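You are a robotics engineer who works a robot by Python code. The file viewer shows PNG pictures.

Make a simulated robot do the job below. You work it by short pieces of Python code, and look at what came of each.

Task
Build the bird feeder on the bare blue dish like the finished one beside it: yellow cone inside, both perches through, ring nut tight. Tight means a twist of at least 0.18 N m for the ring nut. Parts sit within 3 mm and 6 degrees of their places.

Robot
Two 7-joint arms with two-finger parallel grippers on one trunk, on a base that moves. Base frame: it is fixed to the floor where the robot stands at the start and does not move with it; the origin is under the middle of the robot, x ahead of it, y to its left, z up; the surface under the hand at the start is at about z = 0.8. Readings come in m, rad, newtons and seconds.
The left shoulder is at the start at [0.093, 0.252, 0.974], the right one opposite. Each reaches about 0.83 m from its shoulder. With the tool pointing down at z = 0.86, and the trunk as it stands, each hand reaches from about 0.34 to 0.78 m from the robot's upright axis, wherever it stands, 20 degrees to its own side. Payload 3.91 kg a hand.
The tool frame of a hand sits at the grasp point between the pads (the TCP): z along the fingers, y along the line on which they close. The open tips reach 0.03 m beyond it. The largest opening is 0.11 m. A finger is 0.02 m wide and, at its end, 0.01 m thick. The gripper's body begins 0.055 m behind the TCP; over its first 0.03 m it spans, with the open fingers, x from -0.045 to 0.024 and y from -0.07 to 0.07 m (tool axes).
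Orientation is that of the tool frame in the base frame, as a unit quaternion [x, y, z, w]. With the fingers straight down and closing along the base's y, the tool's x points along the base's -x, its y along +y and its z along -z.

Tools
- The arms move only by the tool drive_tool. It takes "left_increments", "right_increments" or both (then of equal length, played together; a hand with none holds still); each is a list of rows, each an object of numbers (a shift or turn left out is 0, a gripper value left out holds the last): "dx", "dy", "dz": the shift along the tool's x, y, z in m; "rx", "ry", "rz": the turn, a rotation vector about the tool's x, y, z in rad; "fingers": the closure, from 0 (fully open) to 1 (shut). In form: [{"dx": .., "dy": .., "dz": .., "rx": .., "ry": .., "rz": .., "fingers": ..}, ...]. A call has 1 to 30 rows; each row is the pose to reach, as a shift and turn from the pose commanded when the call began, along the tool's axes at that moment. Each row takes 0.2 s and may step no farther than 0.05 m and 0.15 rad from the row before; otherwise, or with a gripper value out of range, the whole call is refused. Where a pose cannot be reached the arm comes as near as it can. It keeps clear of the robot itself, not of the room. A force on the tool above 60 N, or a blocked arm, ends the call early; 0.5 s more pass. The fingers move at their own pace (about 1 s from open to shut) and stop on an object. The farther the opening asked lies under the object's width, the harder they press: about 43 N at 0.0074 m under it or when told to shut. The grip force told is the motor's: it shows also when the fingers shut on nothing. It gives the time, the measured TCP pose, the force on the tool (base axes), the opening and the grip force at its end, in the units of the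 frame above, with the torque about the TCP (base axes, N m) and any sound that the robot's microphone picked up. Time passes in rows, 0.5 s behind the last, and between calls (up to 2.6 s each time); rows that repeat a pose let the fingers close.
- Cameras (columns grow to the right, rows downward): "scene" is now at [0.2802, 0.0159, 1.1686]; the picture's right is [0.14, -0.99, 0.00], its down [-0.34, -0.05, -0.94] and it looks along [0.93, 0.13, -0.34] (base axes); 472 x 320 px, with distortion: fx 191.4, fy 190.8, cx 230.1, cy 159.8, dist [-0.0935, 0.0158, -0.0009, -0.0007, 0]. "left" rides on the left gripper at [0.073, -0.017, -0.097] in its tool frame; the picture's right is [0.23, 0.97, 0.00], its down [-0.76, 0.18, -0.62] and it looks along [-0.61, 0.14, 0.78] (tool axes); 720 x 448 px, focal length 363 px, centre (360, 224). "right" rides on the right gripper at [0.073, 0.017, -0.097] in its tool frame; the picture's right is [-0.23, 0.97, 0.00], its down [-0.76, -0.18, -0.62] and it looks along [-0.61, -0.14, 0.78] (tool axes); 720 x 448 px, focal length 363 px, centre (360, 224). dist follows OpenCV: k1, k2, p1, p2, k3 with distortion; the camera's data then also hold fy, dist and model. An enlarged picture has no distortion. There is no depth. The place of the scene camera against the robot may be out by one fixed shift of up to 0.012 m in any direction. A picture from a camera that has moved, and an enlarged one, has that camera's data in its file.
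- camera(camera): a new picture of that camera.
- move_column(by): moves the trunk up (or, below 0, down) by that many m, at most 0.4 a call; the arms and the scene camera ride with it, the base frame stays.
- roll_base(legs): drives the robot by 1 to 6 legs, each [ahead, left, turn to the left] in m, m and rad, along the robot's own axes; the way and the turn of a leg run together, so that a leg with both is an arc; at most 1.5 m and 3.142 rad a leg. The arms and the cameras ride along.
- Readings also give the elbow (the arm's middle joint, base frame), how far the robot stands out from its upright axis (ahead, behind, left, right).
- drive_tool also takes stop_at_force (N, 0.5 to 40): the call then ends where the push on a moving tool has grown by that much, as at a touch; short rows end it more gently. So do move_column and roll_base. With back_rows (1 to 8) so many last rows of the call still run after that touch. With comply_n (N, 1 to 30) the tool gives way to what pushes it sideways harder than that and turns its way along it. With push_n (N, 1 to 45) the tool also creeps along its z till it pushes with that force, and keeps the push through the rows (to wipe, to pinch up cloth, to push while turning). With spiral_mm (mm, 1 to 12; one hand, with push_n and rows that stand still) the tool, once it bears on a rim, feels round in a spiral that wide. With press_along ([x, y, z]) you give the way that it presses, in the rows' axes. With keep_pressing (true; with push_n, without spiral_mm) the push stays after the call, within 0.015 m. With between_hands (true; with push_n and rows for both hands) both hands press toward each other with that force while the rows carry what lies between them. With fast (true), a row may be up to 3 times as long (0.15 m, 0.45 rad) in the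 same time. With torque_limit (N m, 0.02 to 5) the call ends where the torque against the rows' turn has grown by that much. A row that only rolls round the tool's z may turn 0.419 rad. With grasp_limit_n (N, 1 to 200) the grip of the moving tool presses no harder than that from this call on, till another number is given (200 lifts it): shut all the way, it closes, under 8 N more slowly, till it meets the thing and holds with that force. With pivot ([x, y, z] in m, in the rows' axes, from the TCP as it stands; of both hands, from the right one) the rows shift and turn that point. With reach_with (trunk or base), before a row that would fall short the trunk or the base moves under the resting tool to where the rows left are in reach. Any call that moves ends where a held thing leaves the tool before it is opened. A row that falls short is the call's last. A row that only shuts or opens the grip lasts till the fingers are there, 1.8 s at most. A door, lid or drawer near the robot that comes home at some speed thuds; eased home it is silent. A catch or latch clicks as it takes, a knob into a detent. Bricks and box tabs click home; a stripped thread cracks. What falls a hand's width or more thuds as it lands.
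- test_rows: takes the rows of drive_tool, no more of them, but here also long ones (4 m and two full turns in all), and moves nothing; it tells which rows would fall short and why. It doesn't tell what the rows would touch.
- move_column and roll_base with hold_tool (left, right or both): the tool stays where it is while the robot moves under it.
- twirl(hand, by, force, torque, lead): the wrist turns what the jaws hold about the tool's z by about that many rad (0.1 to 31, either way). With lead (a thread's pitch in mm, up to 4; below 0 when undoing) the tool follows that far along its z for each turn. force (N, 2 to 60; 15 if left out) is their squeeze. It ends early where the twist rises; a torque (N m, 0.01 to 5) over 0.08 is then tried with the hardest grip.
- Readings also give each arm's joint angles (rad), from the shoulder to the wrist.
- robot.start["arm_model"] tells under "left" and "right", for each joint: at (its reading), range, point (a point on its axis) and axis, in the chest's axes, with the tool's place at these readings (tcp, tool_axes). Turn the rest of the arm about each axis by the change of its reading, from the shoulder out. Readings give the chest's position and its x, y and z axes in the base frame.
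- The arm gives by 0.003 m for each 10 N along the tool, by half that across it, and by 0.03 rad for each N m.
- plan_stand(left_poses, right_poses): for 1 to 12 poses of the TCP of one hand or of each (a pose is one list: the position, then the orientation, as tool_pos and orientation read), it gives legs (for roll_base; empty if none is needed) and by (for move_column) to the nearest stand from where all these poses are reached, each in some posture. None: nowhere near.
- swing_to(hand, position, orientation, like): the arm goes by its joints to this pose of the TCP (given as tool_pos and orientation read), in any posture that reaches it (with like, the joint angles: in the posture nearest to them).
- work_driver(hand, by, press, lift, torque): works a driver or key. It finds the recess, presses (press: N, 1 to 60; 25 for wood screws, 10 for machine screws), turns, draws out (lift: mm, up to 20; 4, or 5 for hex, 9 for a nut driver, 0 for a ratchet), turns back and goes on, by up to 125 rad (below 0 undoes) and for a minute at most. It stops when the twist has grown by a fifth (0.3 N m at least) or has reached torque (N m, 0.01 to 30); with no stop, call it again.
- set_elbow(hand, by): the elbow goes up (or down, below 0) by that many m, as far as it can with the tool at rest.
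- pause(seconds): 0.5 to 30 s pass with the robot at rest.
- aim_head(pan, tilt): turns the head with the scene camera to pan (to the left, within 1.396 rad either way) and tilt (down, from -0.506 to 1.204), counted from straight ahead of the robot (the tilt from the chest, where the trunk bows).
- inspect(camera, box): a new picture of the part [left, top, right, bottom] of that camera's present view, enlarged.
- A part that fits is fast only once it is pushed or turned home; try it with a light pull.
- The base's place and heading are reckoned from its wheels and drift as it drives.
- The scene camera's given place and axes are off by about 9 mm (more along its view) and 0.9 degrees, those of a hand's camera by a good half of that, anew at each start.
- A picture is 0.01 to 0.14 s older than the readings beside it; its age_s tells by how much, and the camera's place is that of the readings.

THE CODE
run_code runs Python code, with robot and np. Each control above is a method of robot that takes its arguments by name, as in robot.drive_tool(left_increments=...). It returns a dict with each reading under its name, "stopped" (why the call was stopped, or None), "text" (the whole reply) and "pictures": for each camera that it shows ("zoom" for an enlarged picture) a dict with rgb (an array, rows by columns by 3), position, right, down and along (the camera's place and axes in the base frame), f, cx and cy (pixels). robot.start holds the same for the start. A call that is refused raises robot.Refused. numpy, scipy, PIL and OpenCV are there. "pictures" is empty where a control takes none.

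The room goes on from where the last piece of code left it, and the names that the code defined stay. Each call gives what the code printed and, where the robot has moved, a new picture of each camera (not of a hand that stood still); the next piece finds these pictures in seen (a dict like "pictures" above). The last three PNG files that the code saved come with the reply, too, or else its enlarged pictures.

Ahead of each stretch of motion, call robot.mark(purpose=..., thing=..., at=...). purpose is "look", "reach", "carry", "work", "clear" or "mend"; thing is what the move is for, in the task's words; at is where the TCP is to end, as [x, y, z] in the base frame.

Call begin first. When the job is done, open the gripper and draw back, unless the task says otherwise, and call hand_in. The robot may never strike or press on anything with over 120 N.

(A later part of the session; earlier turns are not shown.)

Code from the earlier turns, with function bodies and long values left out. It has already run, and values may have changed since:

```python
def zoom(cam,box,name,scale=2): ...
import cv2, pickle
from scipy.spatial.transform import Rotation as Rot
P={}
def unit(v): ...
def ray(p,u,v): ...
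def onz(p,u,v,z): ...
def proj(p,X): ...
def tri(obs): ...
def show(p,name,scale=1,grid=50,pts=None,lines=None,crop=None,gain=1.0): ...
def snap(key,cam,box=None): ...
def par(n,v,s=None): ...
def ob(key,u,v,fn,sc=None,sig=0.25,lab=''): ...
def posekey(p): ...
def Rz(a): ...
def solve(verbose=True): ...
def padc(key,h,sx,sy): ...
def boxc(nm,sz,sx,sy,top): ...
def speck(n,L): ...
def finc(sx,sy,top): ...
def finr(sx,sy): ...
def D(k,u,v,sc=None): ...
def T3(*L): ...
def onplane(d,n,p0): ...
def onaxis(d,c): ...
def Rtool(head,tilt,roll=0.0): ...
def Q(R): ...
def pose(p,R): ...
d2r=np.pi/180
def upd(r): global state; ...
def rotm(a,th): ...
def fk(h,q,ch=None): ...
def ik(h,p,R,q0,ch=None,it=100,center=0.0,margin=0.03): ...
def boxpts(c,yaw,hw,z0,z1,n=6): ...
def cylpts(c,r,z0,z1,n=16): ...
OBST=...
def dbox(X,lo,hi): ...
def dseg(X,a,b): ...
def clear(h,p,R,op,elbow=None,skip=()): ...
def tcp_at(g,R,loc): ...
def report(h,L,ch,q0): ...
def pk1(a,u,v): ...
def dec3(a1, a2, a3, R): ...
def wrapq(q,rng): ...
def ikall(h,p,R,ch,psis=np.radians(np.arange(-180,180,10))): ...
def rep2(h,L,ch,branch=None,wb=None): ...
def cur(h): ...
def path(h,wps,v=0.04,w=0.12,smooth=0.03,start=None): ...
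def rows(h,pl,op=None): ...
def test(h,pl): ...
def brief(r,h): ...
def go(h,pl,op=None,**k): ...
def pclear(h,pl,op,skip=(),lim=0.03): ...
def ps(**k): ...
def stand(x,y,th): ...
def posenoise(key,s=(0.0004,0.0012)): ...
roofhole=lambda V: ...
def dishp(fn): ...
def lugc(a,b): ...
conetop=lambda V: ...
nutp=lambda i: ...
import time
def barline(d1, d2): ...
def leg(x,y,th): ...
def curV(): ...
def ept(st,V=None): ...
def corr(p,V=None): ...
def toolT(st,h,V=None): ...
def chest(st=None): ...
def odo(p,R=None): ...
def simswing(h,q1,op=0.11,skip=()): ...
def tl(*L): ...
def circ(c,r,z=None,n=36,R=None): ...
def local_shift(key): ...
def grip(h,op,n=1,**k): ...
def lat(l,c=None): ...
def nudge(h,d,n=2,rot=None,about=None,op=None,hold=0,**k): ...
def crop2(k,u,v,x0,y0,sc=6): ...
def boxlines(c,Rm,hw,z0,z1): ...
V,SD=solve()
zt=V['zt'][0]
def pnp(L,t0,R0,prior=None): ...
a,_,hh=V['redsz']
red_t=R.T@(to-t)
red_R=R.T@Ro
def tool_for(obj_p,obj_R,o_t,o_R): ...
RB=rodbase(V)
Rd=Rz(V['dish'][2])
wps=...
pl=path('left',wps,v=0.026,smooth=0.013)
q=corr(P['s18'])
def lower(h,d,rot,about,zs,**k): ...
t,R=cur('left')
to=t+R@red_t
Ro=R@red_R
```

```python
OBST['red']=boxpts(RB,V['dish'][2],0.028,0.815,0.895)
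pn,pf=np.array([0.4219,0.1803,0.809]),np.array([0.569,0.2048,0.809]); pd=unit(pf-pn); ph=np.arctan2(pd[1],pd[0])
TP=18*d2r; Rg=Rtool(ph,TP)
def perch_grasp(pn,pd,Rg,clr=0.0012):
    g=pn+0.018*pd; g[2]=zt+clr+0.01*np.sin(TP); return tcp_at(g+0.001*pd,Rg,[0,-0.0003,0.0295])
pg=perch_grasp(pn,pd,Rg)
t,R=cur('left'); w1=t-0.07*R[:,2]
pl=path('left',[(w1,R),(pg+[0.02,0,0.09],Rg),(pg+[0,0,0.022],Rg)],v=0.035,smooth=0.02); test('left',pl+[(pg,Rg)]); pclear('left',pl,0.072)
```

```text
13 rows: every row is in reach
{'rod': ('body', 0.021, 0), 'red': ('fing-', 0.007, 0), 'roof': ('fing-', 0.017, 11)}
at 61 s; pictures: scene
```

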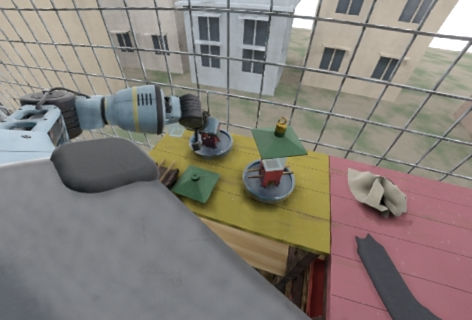

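```python
def rows(h,pl,op=None):
    t,R=cur(h); out=[]
    for i,(p,Rr) in enumerate(pl):
        d=R.T@(p-t); r=Rot.from_matrix(R.T@Rr).as_rotvec()
        o=dict(zip(['dx','dy','dz','rx','ry','rz'],map(float,np.r_[d,r])))
        oo=op[min(i,len(op)-1)] if isinstance(op,list) else op
        if oo is not None: o['fingers']=float(np.clip(1-oo/0.11,0,1))
        out.append(o)
    return out
robot.mark(purpose='clear',thing='red housing',at=odo(w1))
r=grip('left',0.072)
robot.mark(purpose='reach',thing='first perch',at=odo(pg))
r=go('left',pl,op=[0.072]*5+[0.028])
show(corr(snap('l20','left',[240,60,520,235])),'z1.png',1.5,lines=[[pn,pf]])
show(snap('s20','scene',[170,108,250,162]),'z2.png',2)
show(corr(snap('l20b','left',[200,170,480,345])),'z3.png',1.5,lines=[[pn,pf]])
```

```text
t 62.0 stop None pos [0.6961 0.1349 0.8848] head/tilt 0.1912 0.6121 yz -0.0026 F [-0.2, -0.4, 0.2] T [0.02, -0.01, -0.02] op 0.0718 0.0 q [1.344, 1.304, -1.216, 1.785, 0.796, -1.026, 1.134] elb [0.345, 0.2887, 1.1099] chest [0.0948, -0.2309, 1.1781]
  ! left_mean force: [-0.22, 0.31, -0.25]
  ! right_mean force: [0.18, -0.48, 0.04]
  ! left joints allow a turn about the tool's z of: [4.189, -1.92]
t 64.9 stop None pos [0.4345 0.1852 0.8554] head/tilt 0.1568 0.3103 yz 0.0020 F [0.6, -1.1, -0.1] T [0.01, 0.01, 0.03] op 0.0396 0.1 q [1.204, 1.897, -1.529, 2.377, 0.82, -0.803, 1.26] elb [0.1979, 0.3369, 1.229] chest [0.0948, -0.2316, 1.1806]
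  ! left joints allow a turn about the tool's z of: [6.283, -1.92]
   off target mm [2.9 3.  0.4] mrad [ 1.4  4.1 -8.2]
at 65 s; pictures: scene, left, z1.png, z2.png, z3.png
```

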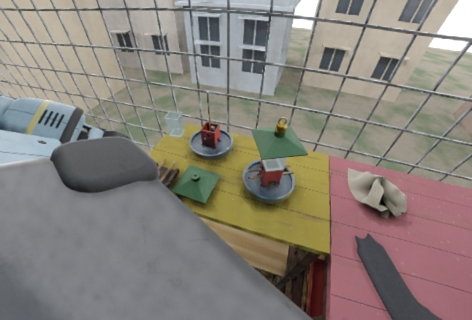

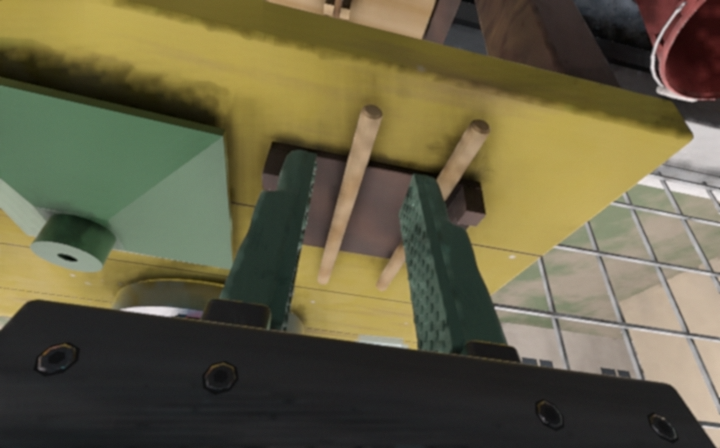

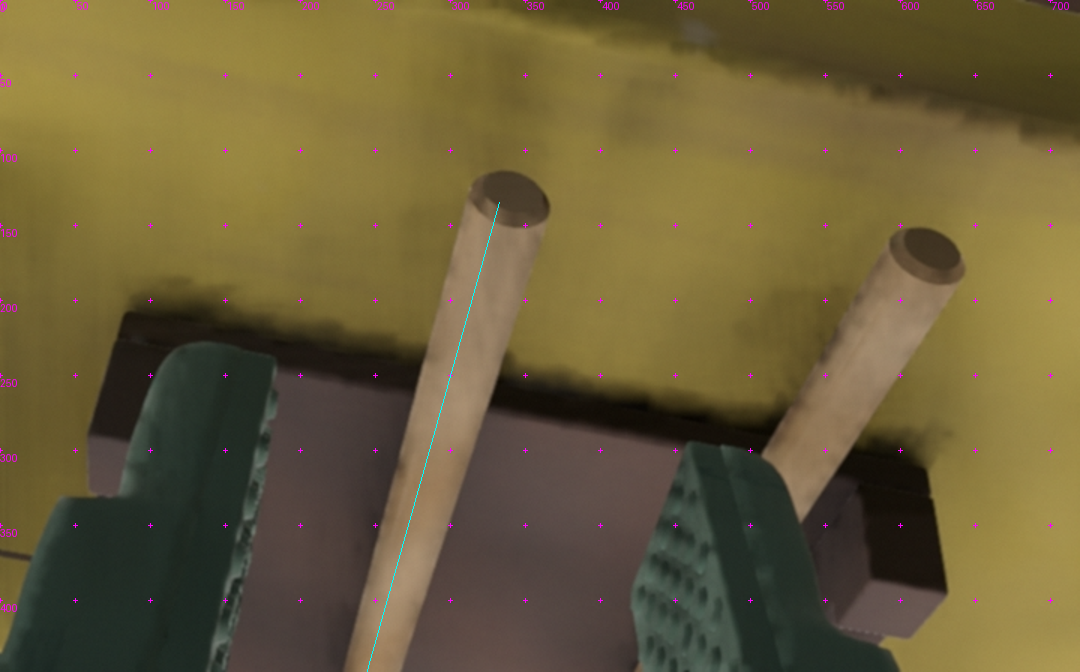

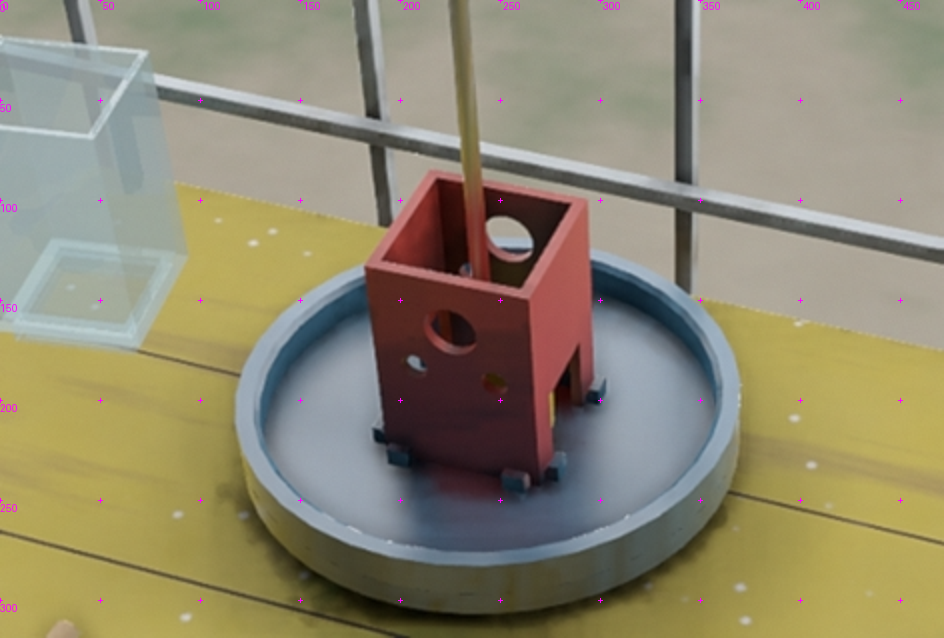

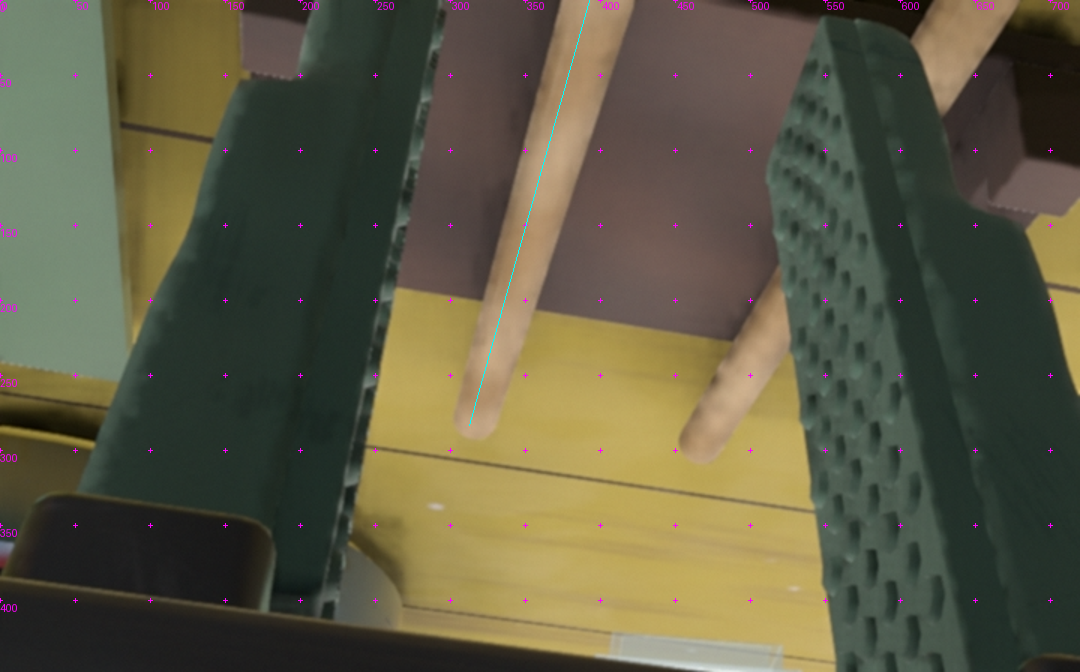

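```python
print('near end tri',T3(('l20',511,192),('s1_perch',451,561)),T3(('l20',931,249),('s1_perch',257,583)))
n1=onz(*D('l20',511,192),0.8088); f1=onz(*D('l20b',475,424),0.8088); print(n1,f1,np.linalg.norm(f1-n1),np.arctan2(*(f1-n1)[1::-1]))
n2=onz(*D('l20',931,249),0.8088); f2=onz(*D('l20b',700,447),0.8088); print(n2,f2,np.linalg.norm(f2-n2),np.arctan2(*(f2-n2)[1::-1]))
def raydist(l,p0,d):
    o,rr=ray(*D(*l)); return (o-p0)@unit(np.cross(rr,d))
print('radius',[round(raydist(l,n1,unit(f1-n1))*1000,2) for l in[('l20',464,220),('l20',544,236),('l20',398,460),('l20',466,470)]])
pd=unit(f1-n1); Rg=Rtool(np.arctan2(pd[1],pd[0])-0.003,TP); pg=perch_grasp(n1,pd,Rg,0.0015)
r=go('left',path('left',[(pg,Rg)],v=0.006),op=0.028,stop_at_force=4)
show(snap('l21','left',[260,90,500,240]),'z1.png',1.5)
```

```text
near end tri (array([0.4241, 0.1823, 0.8043]), [0.32, 0.32]) (array([0.4158, 0.2263, 0.7996]), [0.11, 0.11])
[0.4205 0.1809 0.8088] [0.5684 0.2056 0.8088] 0.14997735942633372 0.1655271089708151
[0.4099 0.2207 0.8088] [0.557  0.2456 0.8088] 0.1492414624284036 0.167465356573767
radius [np.float64(3.67), np.float64(-4.29), np.float64(4.1), np.float64(-4.02)]
t 66.7 stop None pos [0.4269 0.1804 0.8332] head/tilt 0.1649 0.3086 yz 0.0009 F [0.2, -0.3, 0.2] T [0.01, 0.03, -0.01] op 0.0277 0.0 q [1.19, 1.85, -1.59, 2.363, 0.709, -0.792, 1.356] elb [0.2103, 0.3398, 1.2158] chest [0.0948, -0.2316, 1.1806]
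  ! left joints allow a turn about the tool's z of: [6.283, -1.745]
   off target mm [-3.3 -2.4 -0.1] mrad [-0.   5.7  2.3]
at 67 s; pictures: scene, left, z1.png
```

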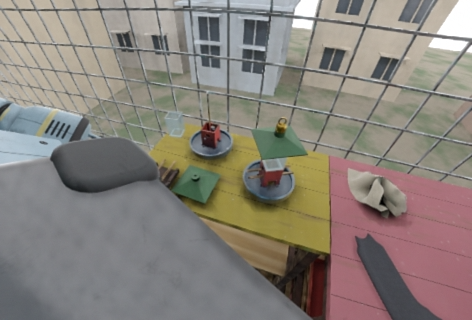

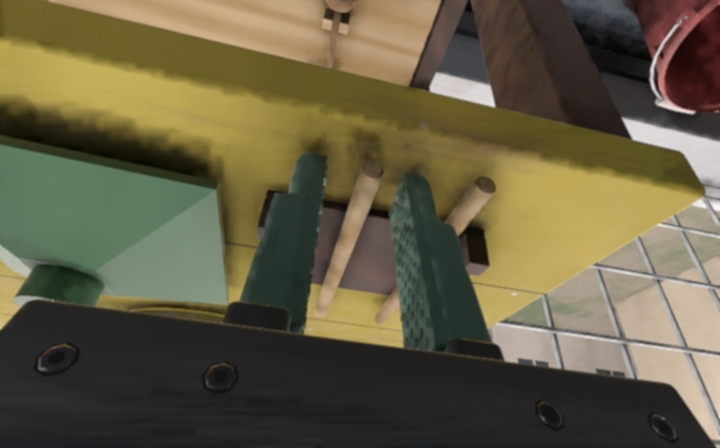

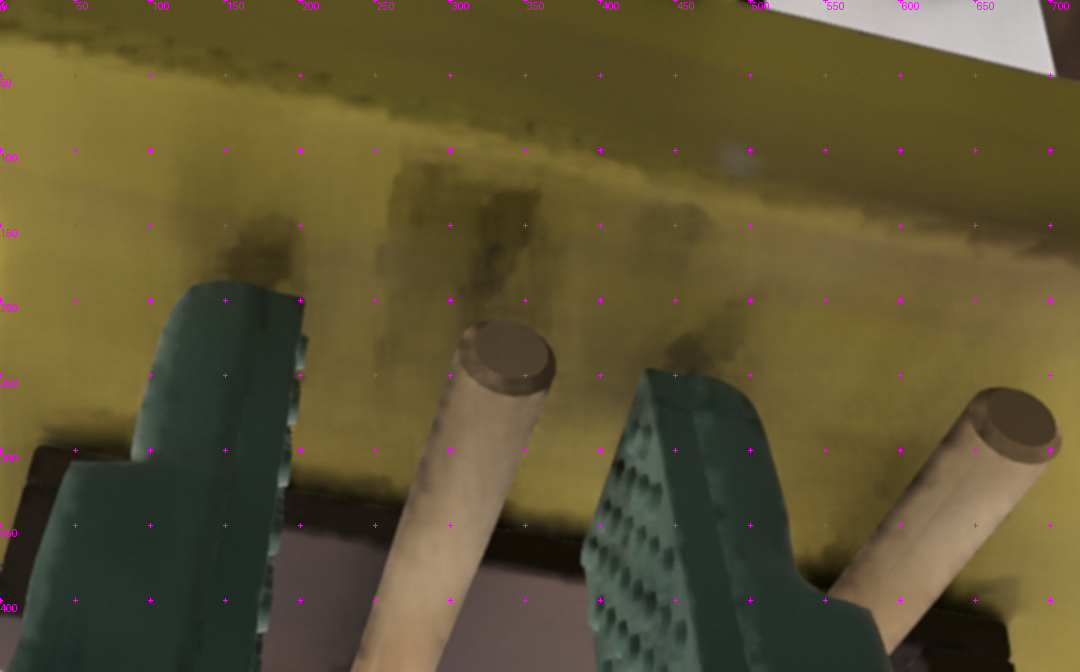

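```python
t,R=cur('left'); n1b=onz(*D('l21',511,349),0.8088); print(n1b,R.T@(n1b-t))
print('radius',[round(raydist(l,n1b,pd)*1000,2) for l in[('l21',451,370),('l21',550,390),('l21',353,668),('l21',438,668)]])
dy=(R.T@(n1b-t))[1]+0.0005
d=R[:,1]*dy+pd*0.002
r=go('left',[(t+d,R)]*2+[(t+d,R)]*5,op=[0.028,0.0],grasp_limit_n=30)
show(snap('l22','left',[260,130,460,255]),'z1.png',1.5)
show(snap('l22b','left',[260,260,380,335]),'z2.png',1.5)
```

```text
[0.4209 0.1809 0.8088] [0.0129 0.0014 0.0215]
radius [np.float64(3.91), np.float64(-3.99), np.float64(4.04), np.float64(-4.07)]
t 69.0 stop None pos [0.4301 0.1832 0.8338] head/tilt 0.1654 0.3168 yz 0.0042 F [0.1, 0.4, 0.8] T [0.0, -0.02, 0.01] op 0.0068 32.0 q [1.19, 1.85, -1.59, 2.358, 0.698, -0.789, 1.358] elb [0.2103, 0.3398, 1.2158] chest [0.0948, -0.2316, 1.1806]
  ! left_mean force: [0.16, 0.07, -0.15]
  ! right_mean force: [-0.07, 0.27, 0.01]
  ! left joints allow a turn about the tool's z of: [6.283, -1.745]
   off target mm [1.6 0.5 0.6] mrad [ 4.6 -7.6  0.5]
at 69 s; pictures: scene, left, z1.png, z2.png
```

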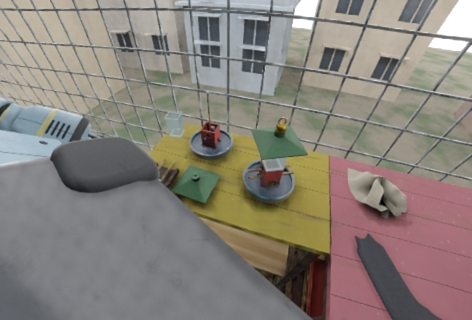

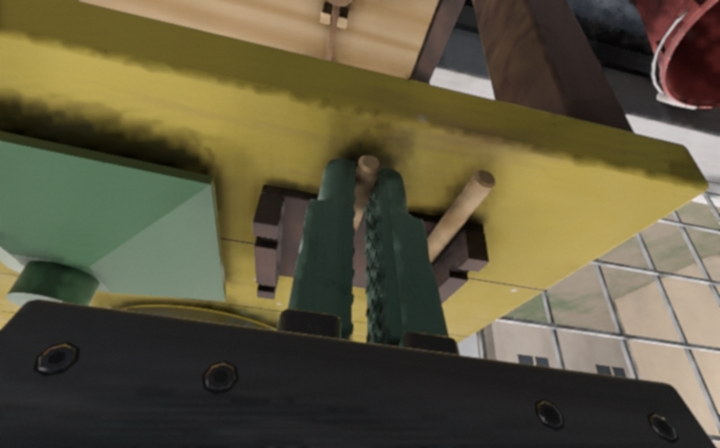

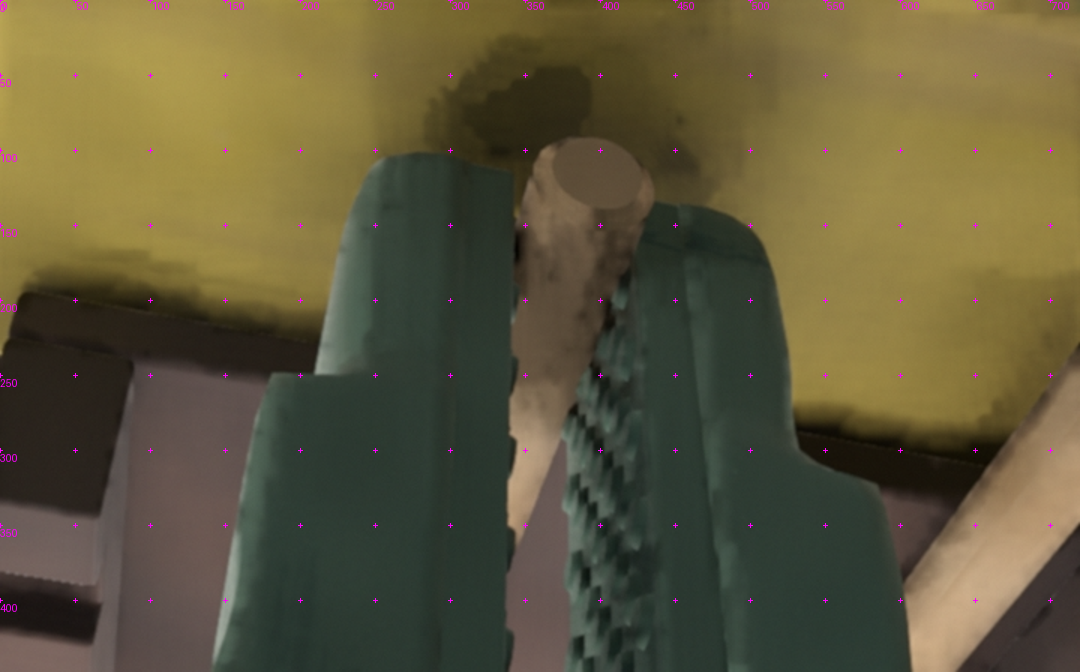

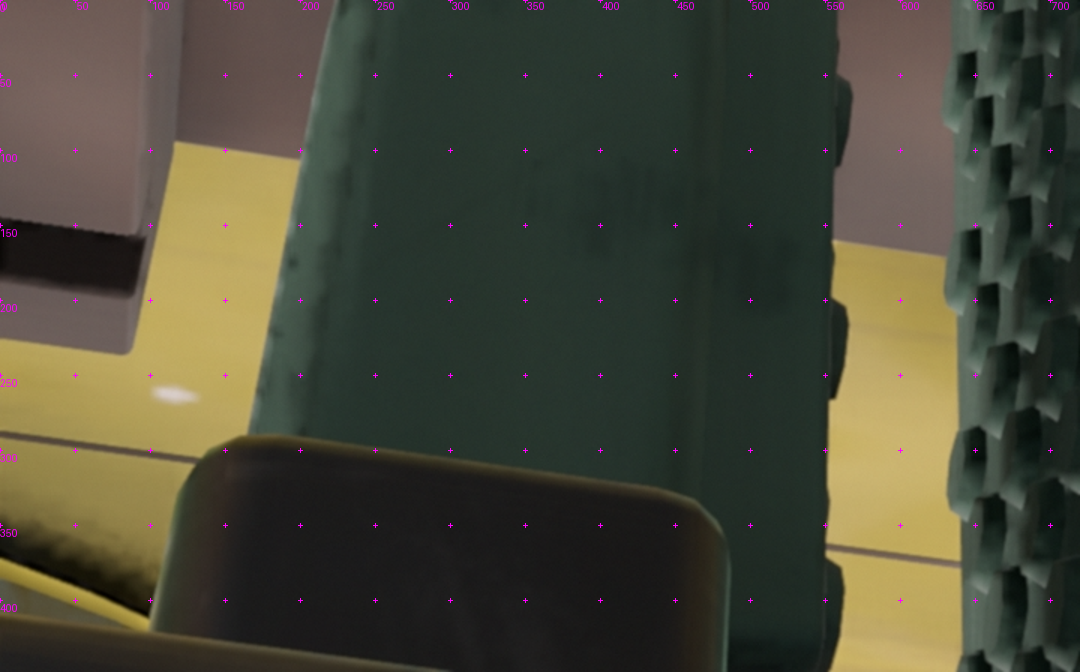

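```python
t,R=cur('left'); n1c=onz(*D('l22',596,173),0.8088)
perch_t=R.T@(n1c-t); ax=R.T@pd; ax[1]=0; ax=unit(ax); print(perch_t,ax,np.degrees(np.arctan2(ax[2],-ax[0])))
ax=np.array([-np.cos(0.314),0,np.sin(0.314)])
perch_R=np.stack([ax,[0,1,0],np.cross(ax,[0,1,0])],1); PL=0.1495
def hole(side,x=-0.0278): return RB+Rd@[x,side*0.0139,0.0417]
goal=tool_for(hole(-1,-0.0278-0.006-PL),Rd,perch_t,perch_R)
pl=path('left',[(t+[0,0,0.06],R),(goal[0]+Rd@[-0.012,0.012,0.02],goal[1]),goal],v=0.022,smooth=0.012); pl+=[goal]; test('left',pl); pclear('left',pl,0.008)
robot.mark(purpose='carry',thing='first perch',at=odo(tool_for(hole(-1,-PL/2),Rd,perch_t,perch_R)[0]))
r=go('left',pl)
def perch_now():
    t,R=cur('left'); return t+R@perch_t,R@perch_R[:,0]
def perch_views(tag):
    n,d=perch_now(); Ry=np.array([[0,0,1],[0,1,0],[-1,0,0.]])
    L=[circ(hole(s),0.0045,R=Rd@Ry) for s in(-1,1)]
    print('tip by reading',Rd.T@(n+PL*d-RB),'dir',Rd.T@d)
    show(snap('s'+tag,'scene',[165,112,245,166]),'z1.png',2)
    show(P['s'+tag],'z2.png',6,crop=(200,95,340,215),grid=10)
    show(snap('l'+tag,'left',[220,190,480,352]),'z3.png',1.5,gain=1.3)
perch_views('23')
```

```text
[ 0.0174 -0.0006  0.0206] [-0.9502  0.      0.3115] 18.150026119839072
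13 rows: every row is in reach
{'roof': ('fing-', 0.012, 10)}
t 71.8 stop None pos [0.5494 0.0922 0.8814] head/tilt 0.1903 0.3123 yz -0.0054 F [0.1, 0.0, 0.0] T [0.02, -0.02, -0.02] op 0.0068 31.8 q [1.283, 1.47, -1.223, 2.201, 1.005, -1.229, 1.278] elb [0.3047, 0.3124, 1.1403] chest [0.0947, -0.2319, 1.1808]
  ! left joints allow a turn about the tool's z of: [4.189, -1.745]
   off target mm [-0.2  0.4  0.1] mrad [-5.7  0.7 -2.3]
tip by reading [-0.0339 -0.0139  0.0416] dir [ 1.     -0.0023 -0.0018]
at 72 s; pictures: scene, left, z1.png, z2.png, z3.png
```

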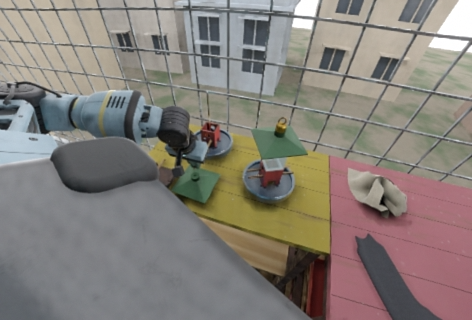

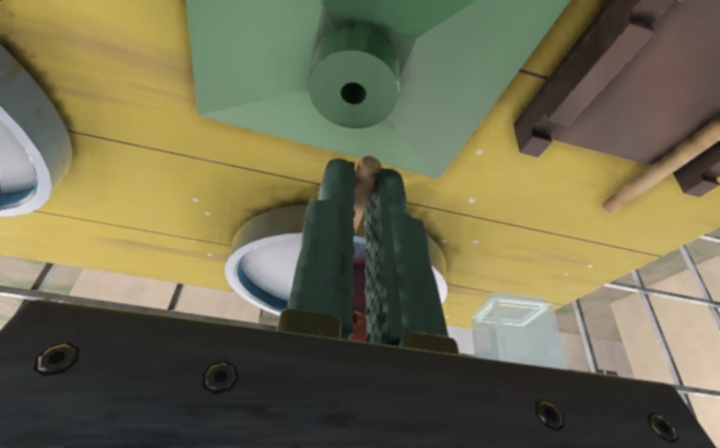

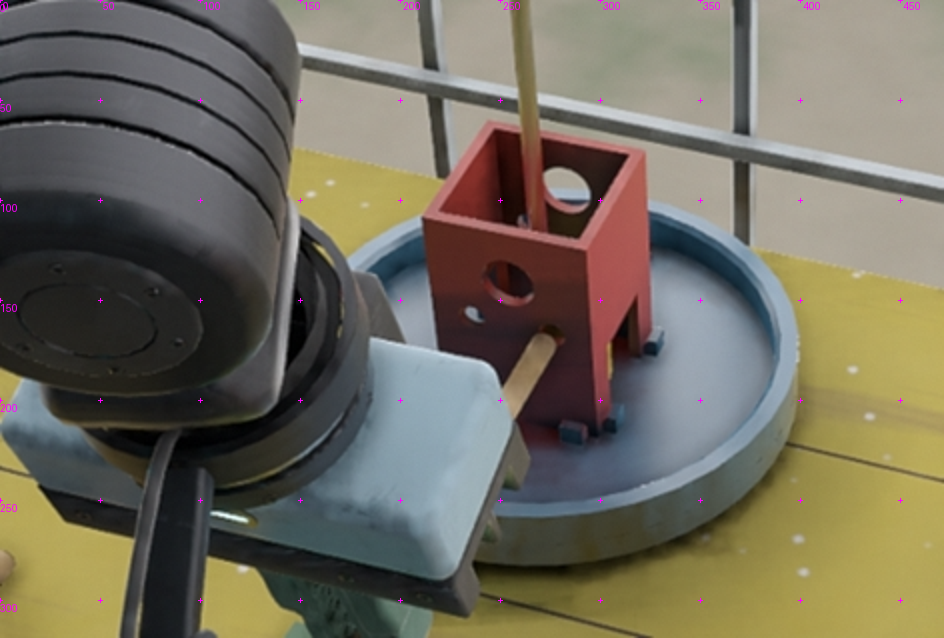

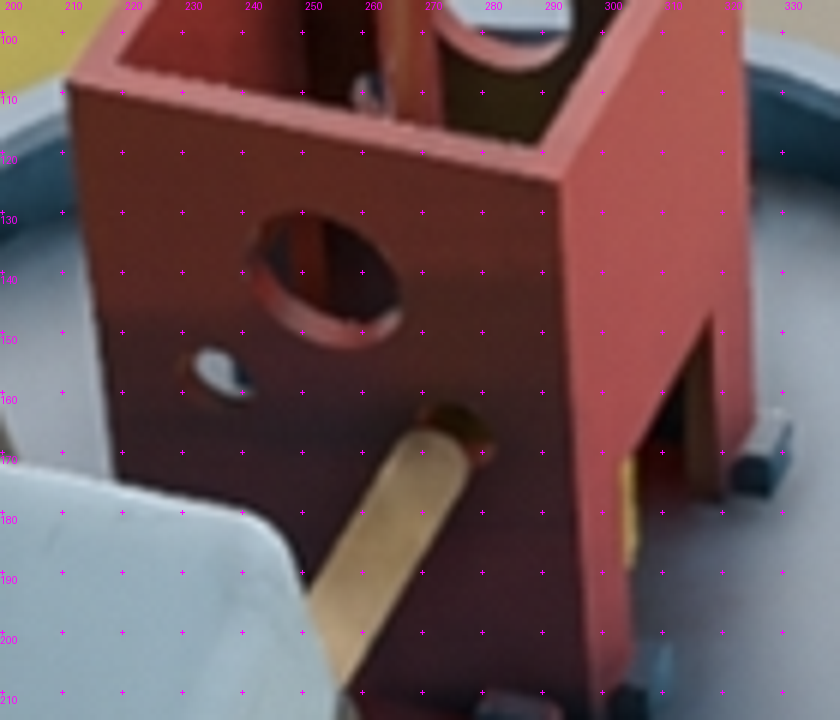

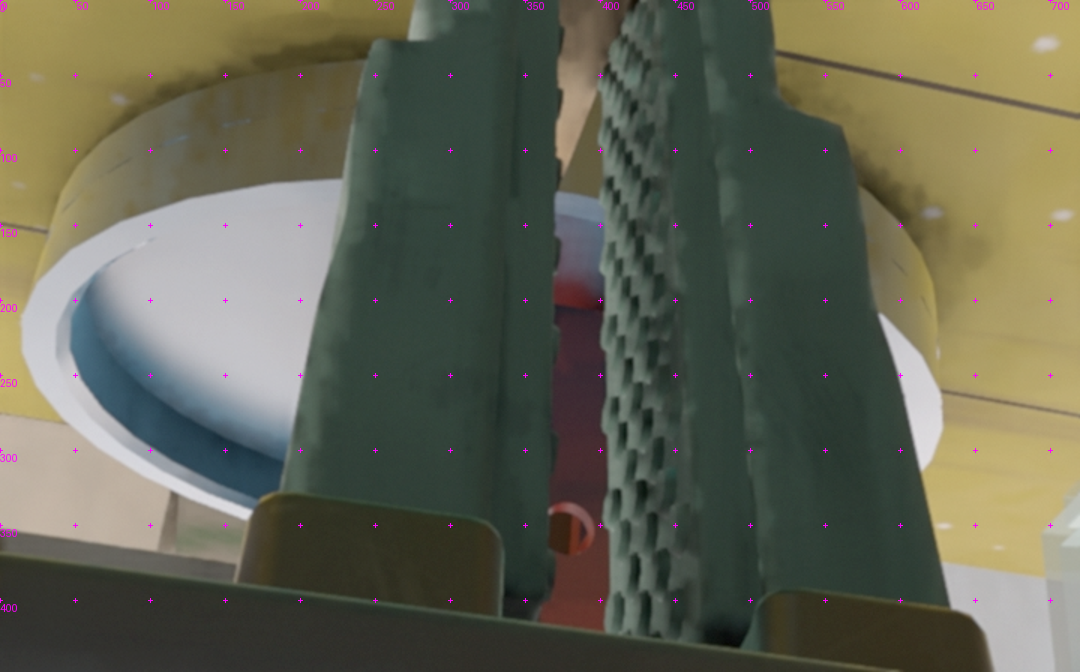

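```python
def snapavg(key,cam,box,n=5):
    acc=[snap(key,cam,box)['rgb'].astype(float) for _ in range(n)]
    P[key]['rgb']=np.mean(acc,0).round().astype(np.uint8); return P[key]
SB=[170,108,249,161]
p=snapavg('s23','scene',SB)
show(p,'z1.png',6,crop=(170,80,320,250),grid=10,gain=1.5)
show(snap('l23h','left',[300,280,420,355]),'z2.png',1.5,gain=1.3)
show(snap('l23r','left',[180,50,500,250]),'z3.png',1.5)
```

```text
at 72 s; pictures: z1.png, z2.png, z3.png
```

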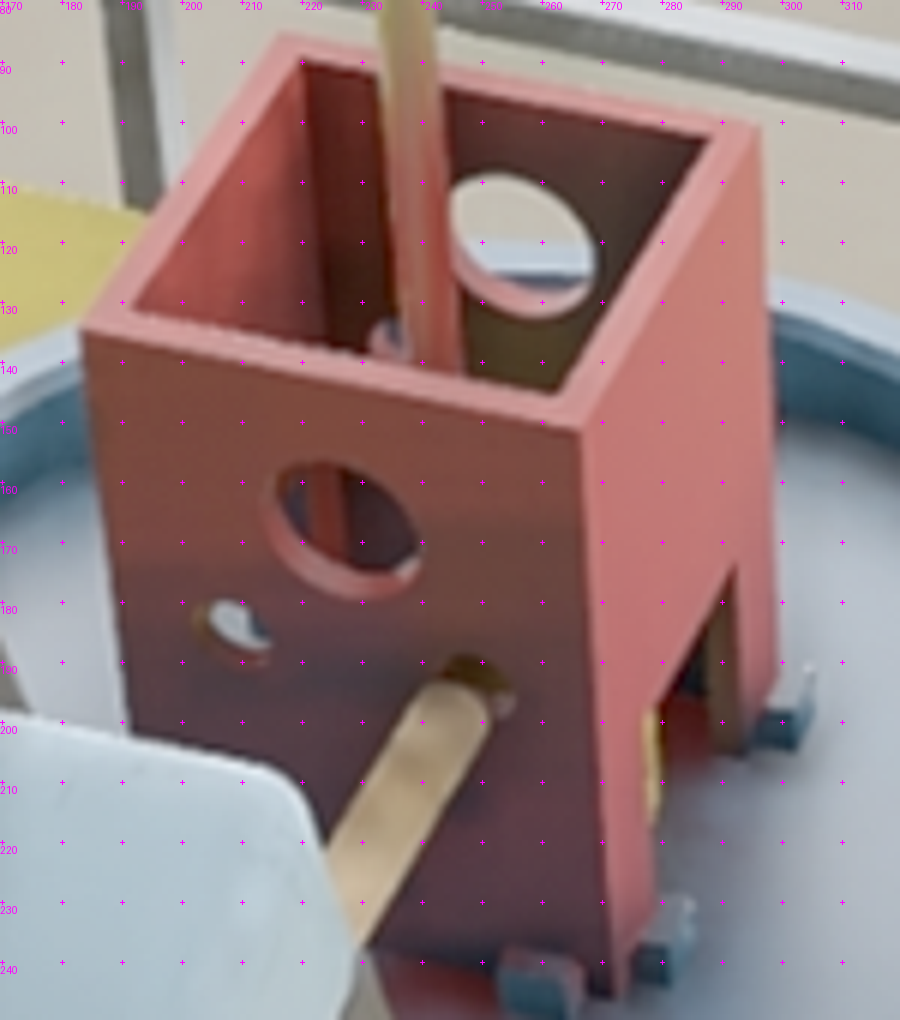

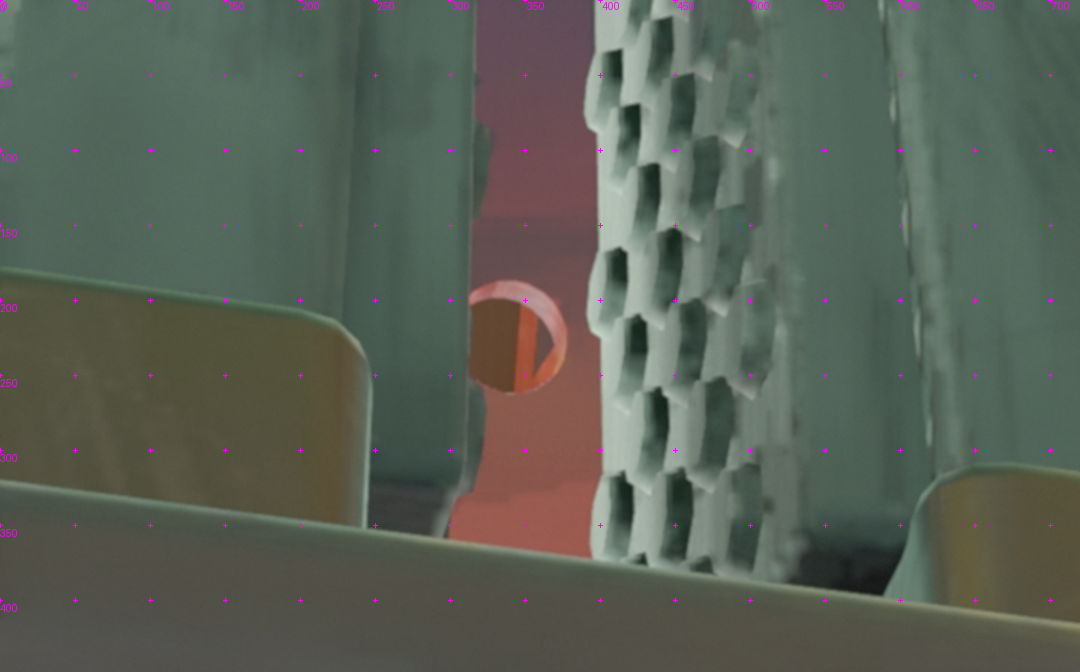

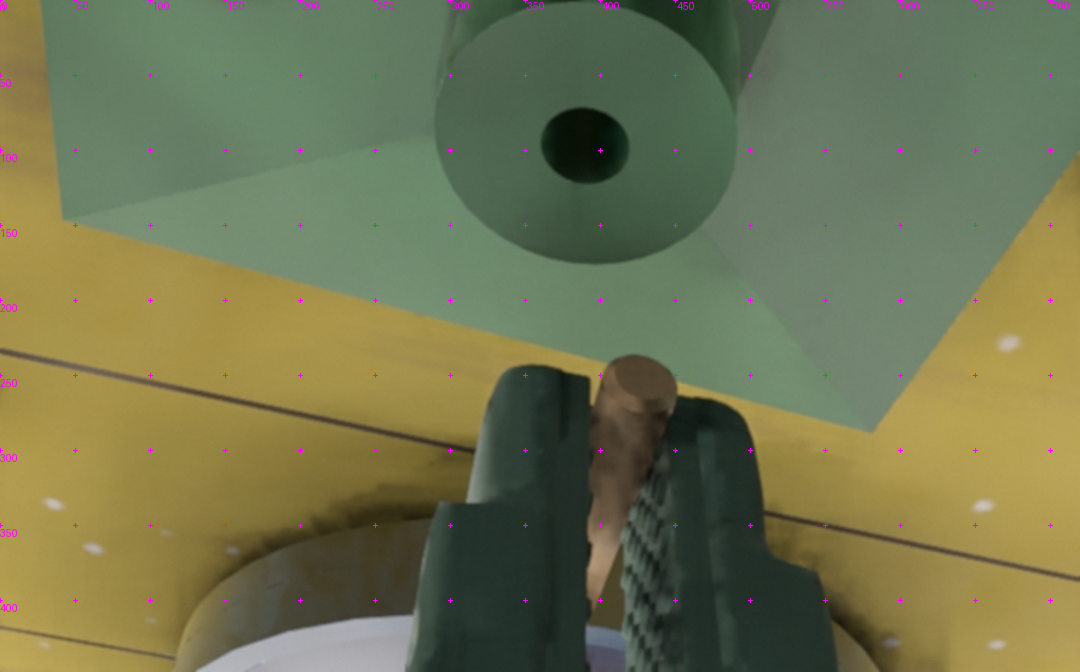

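```python
par('hs',[0,0,0],[0.0006,0.0006,0.012])
def hsp(x,y,z): return dishp(lambda V:np.array([V['hs'][0],V['hs'][1],0])+Rz(V['hs'][2])@np.array([x,y,z]))
def hsc(sx,sy,top): return dishp(lambda V:np.array([V['hs'][0],V['hs'][1],0])+Rz(V['hs'][2])@(np.array([sx,sy,top])*V['redsz']))
def obc(k,u,v,x0,y0,fn,sc=6,**kw):
    _,uu,vv,_=crop2(k,u,v,x0,y0,sc); ob(k,uu,vv,fn,sc=1,**kw)
posenoise('s23',(0.003,0.002)); posenoise('l23h',(0.0008,0.002)); posenoise('l19',(0.0008,0.002))
for c,u,v in [((-1,1,1),78,328),((-1,-1,1),582,431),((1,-1,1),761,123),((1,1,1),279,30),((-1,-1,0),617,998)]: obc('s23',u,v,170,80,hsc(*c),lab='hs',sig=0.08)
for a_,b_,u,v in [('0','-o',795,750),('0','-i',757,744),('-1','-o',672,983)]: obc('s23',u,v,170,80,lugc(a_,b_),lab='lug',sig=0.12)
for a_,b_,u,v in [('-o','-1',289,69),('-o','-0',389,93),('-o','0',817,203),('-o','1',904,227),('-1','-o',169,133),('-1','o',956,327)]: ob('l19',u,v,lugc(a_,b_),lab='lug',sig=0.6)
ob('l19',234,113,hsc(-1,-1,0),lab='hs',sig=0.6)
ob('l23h',510,337,hsp(-0.0278,0.0139,0.0417),lab='hole',sig=0.3)
ob('l23r',585,145,roofhole,lab='roofhole',sig=0.5); ob('l23r',62,220,boxc('roof','roofsz',1,-1,1),lab='roof',sig=0.5); ob('l23r',873,433,boxc('roof','roofsz',1,1,1),lab='roof',sig=0.5)
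speck('k1',[('l23r',1008,343)]); speck('k2',[('l23r',984,506)]); speck('k8',[('l23r',93,549)]); speck('k3',[('l23',1062,215)])
t0=time.time(); V,SD=solve(); print(time.time()-t0)
for n in ['hs','dish','floor','zt','e1','c_left',posekey(P['l23h']),posekey(P['s23']),posekey(P['l19'])]: print(n,V[n],SD[n])
def true_tool(key,h):
    """tool pose in the map, corrected by what the hand camera saw"""
    p=P[key]; a=corr(p); V2=curV(); V2.pop(posekey(p),None); b=corr(p,V2)
    Ra=np.stack([a['right'],a['down'],a['along']],1);Rb=np.stack([b['right'],b['down'],b['along']],1)
    t,R=toolT(p['state'],h); M=Ra@np.linalg.inv(Rb); return a['position']+M@(t-b['position']),M@R
HO=hsp(0,0,0)(V); HR=Rz(V['dish'][2]+V['hs'][2])
tt,RR=true_tool('l23h','left'); n=tt+RR@perch_t; d=RR@perch_R[:,0]
print('tip pred',HR.T@(n+PL*d-HO),HR.T@d)
Ry=np.array([[0,0,1],[0,1,0],[-1,0,0.]])
E=[crop2('s23',*a_,170,80) for a_ in[(328,846),(410,707),(365,942),(488,732)]]+[('l22',560,450),('l22',522,540),('l22',648,222),('l22',526,185)]
print([round(raydist(l,n,d)*1000,2) for l in E])
show(corr(P['s23']),'z1.png',12,crop=(195,165,275,245),grid=0,gain=1.5,lines=[circ(hsp(-0.0278,s*0.0139,0.0417)(V),0.0045,R=HR@Ry) for s in(-1,1)]+[circ(n+PL*d,0.0032,R=HR@Ry),circ(n+(PL-0.0015)*d,0.004,R=HR@Ry),circ(n+(PL-0.03)*d,0.004,R=HR@Ry)])
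```

```text
rms 0.40086851658328315
10.734220743179321
hs [-0.0006 -0.0006  0.0034] [0.0003 0.0002 0.0048]
dish [0.7171 0.1378 0.1924] [0.0006 0.0003 0.0027]
floor [0.014] [0.0002]
zt [0.8005] [0.0009]
e1 [ 0.0005 -0.0014 -0.     -0.0005 -0.0001 -0.0078] [0.0006 0.0006 0.0005 0.0009 0.001  0.0012]
c_left [ 0.0007 -0.0045  0.0047  0.0053 -0.003   0.0043] [0.0004 0.0007 0.0007 0.0011 0.001  0.001 ]
n_left_71.80 [-0.0008  0.      0.0002 -0.0008 -0.0014  0.0007] [0.0005 0.0004 0.0005 0.0015 0.0014 0.0012]
n_scene_71.80 [-0.0004 -0.0011  0.0013 -0.0006 -0.0003  0.0001] [0.0014 0.0014 0.0019 0.0017 0.0017 0.0019]
n_left_61.50 [ 0.0004  0.0004  0.0002 -0.0004  0.0003  0.0004] [0.0005 0.0005 0.0006 0.0019 0.0019 0.0018]
tip pred [-0.0328 -0.0144  0.0419] [ 1.     -0.0072 -0.0008]
[np.float64(-5.19), np.float64(-5.27), np.float64(3.08), np.float64(3.15), np.float64(-103.93), np.float64(-103.83), np.float64(-104.02), np.float64(-102.06)]
at 72 s; pictures: z1.png
```

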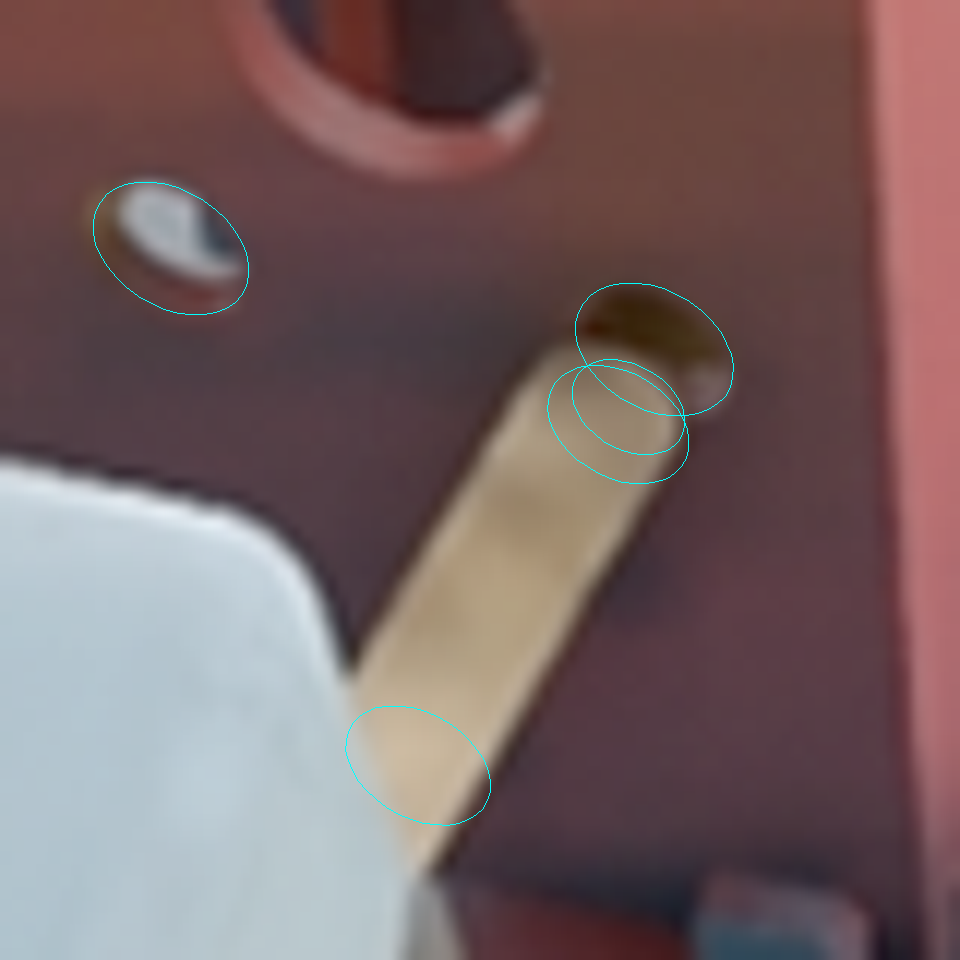

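```python
def push(xs,d=(0,0),rot=(0,0,0),about=None,**k):
    t,R=cur('left'); dR=Rot.from_rotvec(HR@np.array(rot,float)).as_matrix(); c=t if about is None else about
    t2=c+dR@(t-c)+HR@[0,d[0],d[1]]
    return go('left',[(t2+HR[:,0]*x,dR@R) for x in xs],**k)
def pview(tag,side=-1):
    n,d=perch_now(); print('tip by reading',HR.T@(n+PL*d-HO),'rear',HR.T@(n-HO),'dir',HR.T@d)
    p=snapavg('s'+tag,'scene',SB,4)
    q=corr(P['s23']); q['rgb']=p['rgb']
    g=lambda k:cv2.cvtColor(P[k]['rgb'][130:310,380:470],cv2.COLOR_RGB2GRAY).astype(np.float32)
    w=np.eye(2,3,dtype=np.float32)
    try: cv2.findTransformECC(g('s23'),g('s'+tag),w,cv2.MOTION_TRANSLATION)
    except Exception as e: print('ecc failed')
    print('camera shift px',w[:,2]); q['cx']+=w[0,2]; q['cy']+=w[1,2]
    show(q,'z1.png',6,crop=(170,80,320,250),grid=0,gain=1.5,lines=[circ(hsp(-0.0278,s*0.0139,0.0417)(V),0.0045,R=HR@Ry) for s in(-1,1)],pts=[hsc(a,b,1)(V) for a in(-1,1) for b in(-1,1)])
    show(q,'z2.png',12,crop=(185,165,265,235),grid=0,gain=1.5)
    show(corr(snap('l'+tag,'left',[240,230,440,355])),'z3.png',1.5,gain=1.3,lines=[circ(hsp(-0.0278,s*0.0139,0.0417)(V),0.0045,R=HR@Ry) for s in(-1,1)])
    return q
robot.mark(purpose='carry',thing='first perch',at=odo(tool_for(hole(-1,-PL/2),Rd,perch_t,perch_R)[0]))
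r=push([0.0015,0.003,0.0045,0.006,0.007],(-0.0002,-0.0005),stop_at_force=2.5)
q=pview('24')
```

```text
t 73.0 stop None pos [0.5558 0.0937 0.8816] head/tilt 0.1901 0.3123 yz -0.0053 F [0.2, 0.4, 0.2] T [0.02, -0.02, -0.02] op 0.0068 31.4 q [1.286, 1.463, -1.216, 2.18, 1.014, -1.227, 1.262] elb [0.3052, 0.3116, 1.1382] chest [0.0947, -0.2319, 1.1808]
  ! left joints allow a turn about the tool's z of: [4.189, -1.745]
   off target mm [-0.8  0.4  0.7] mrad [0. 0. 0.]
tip by reading [-0.0269 -0.0129  0.0419] rear [-0.1764 -0.0121  0.0421] dir [ 1.     -0.0057 -0.0017]
camera shift px [-1.0557 -0.2536]
at 73 s; pictures: scene, left, z1.png, z2.png, z3.png
```

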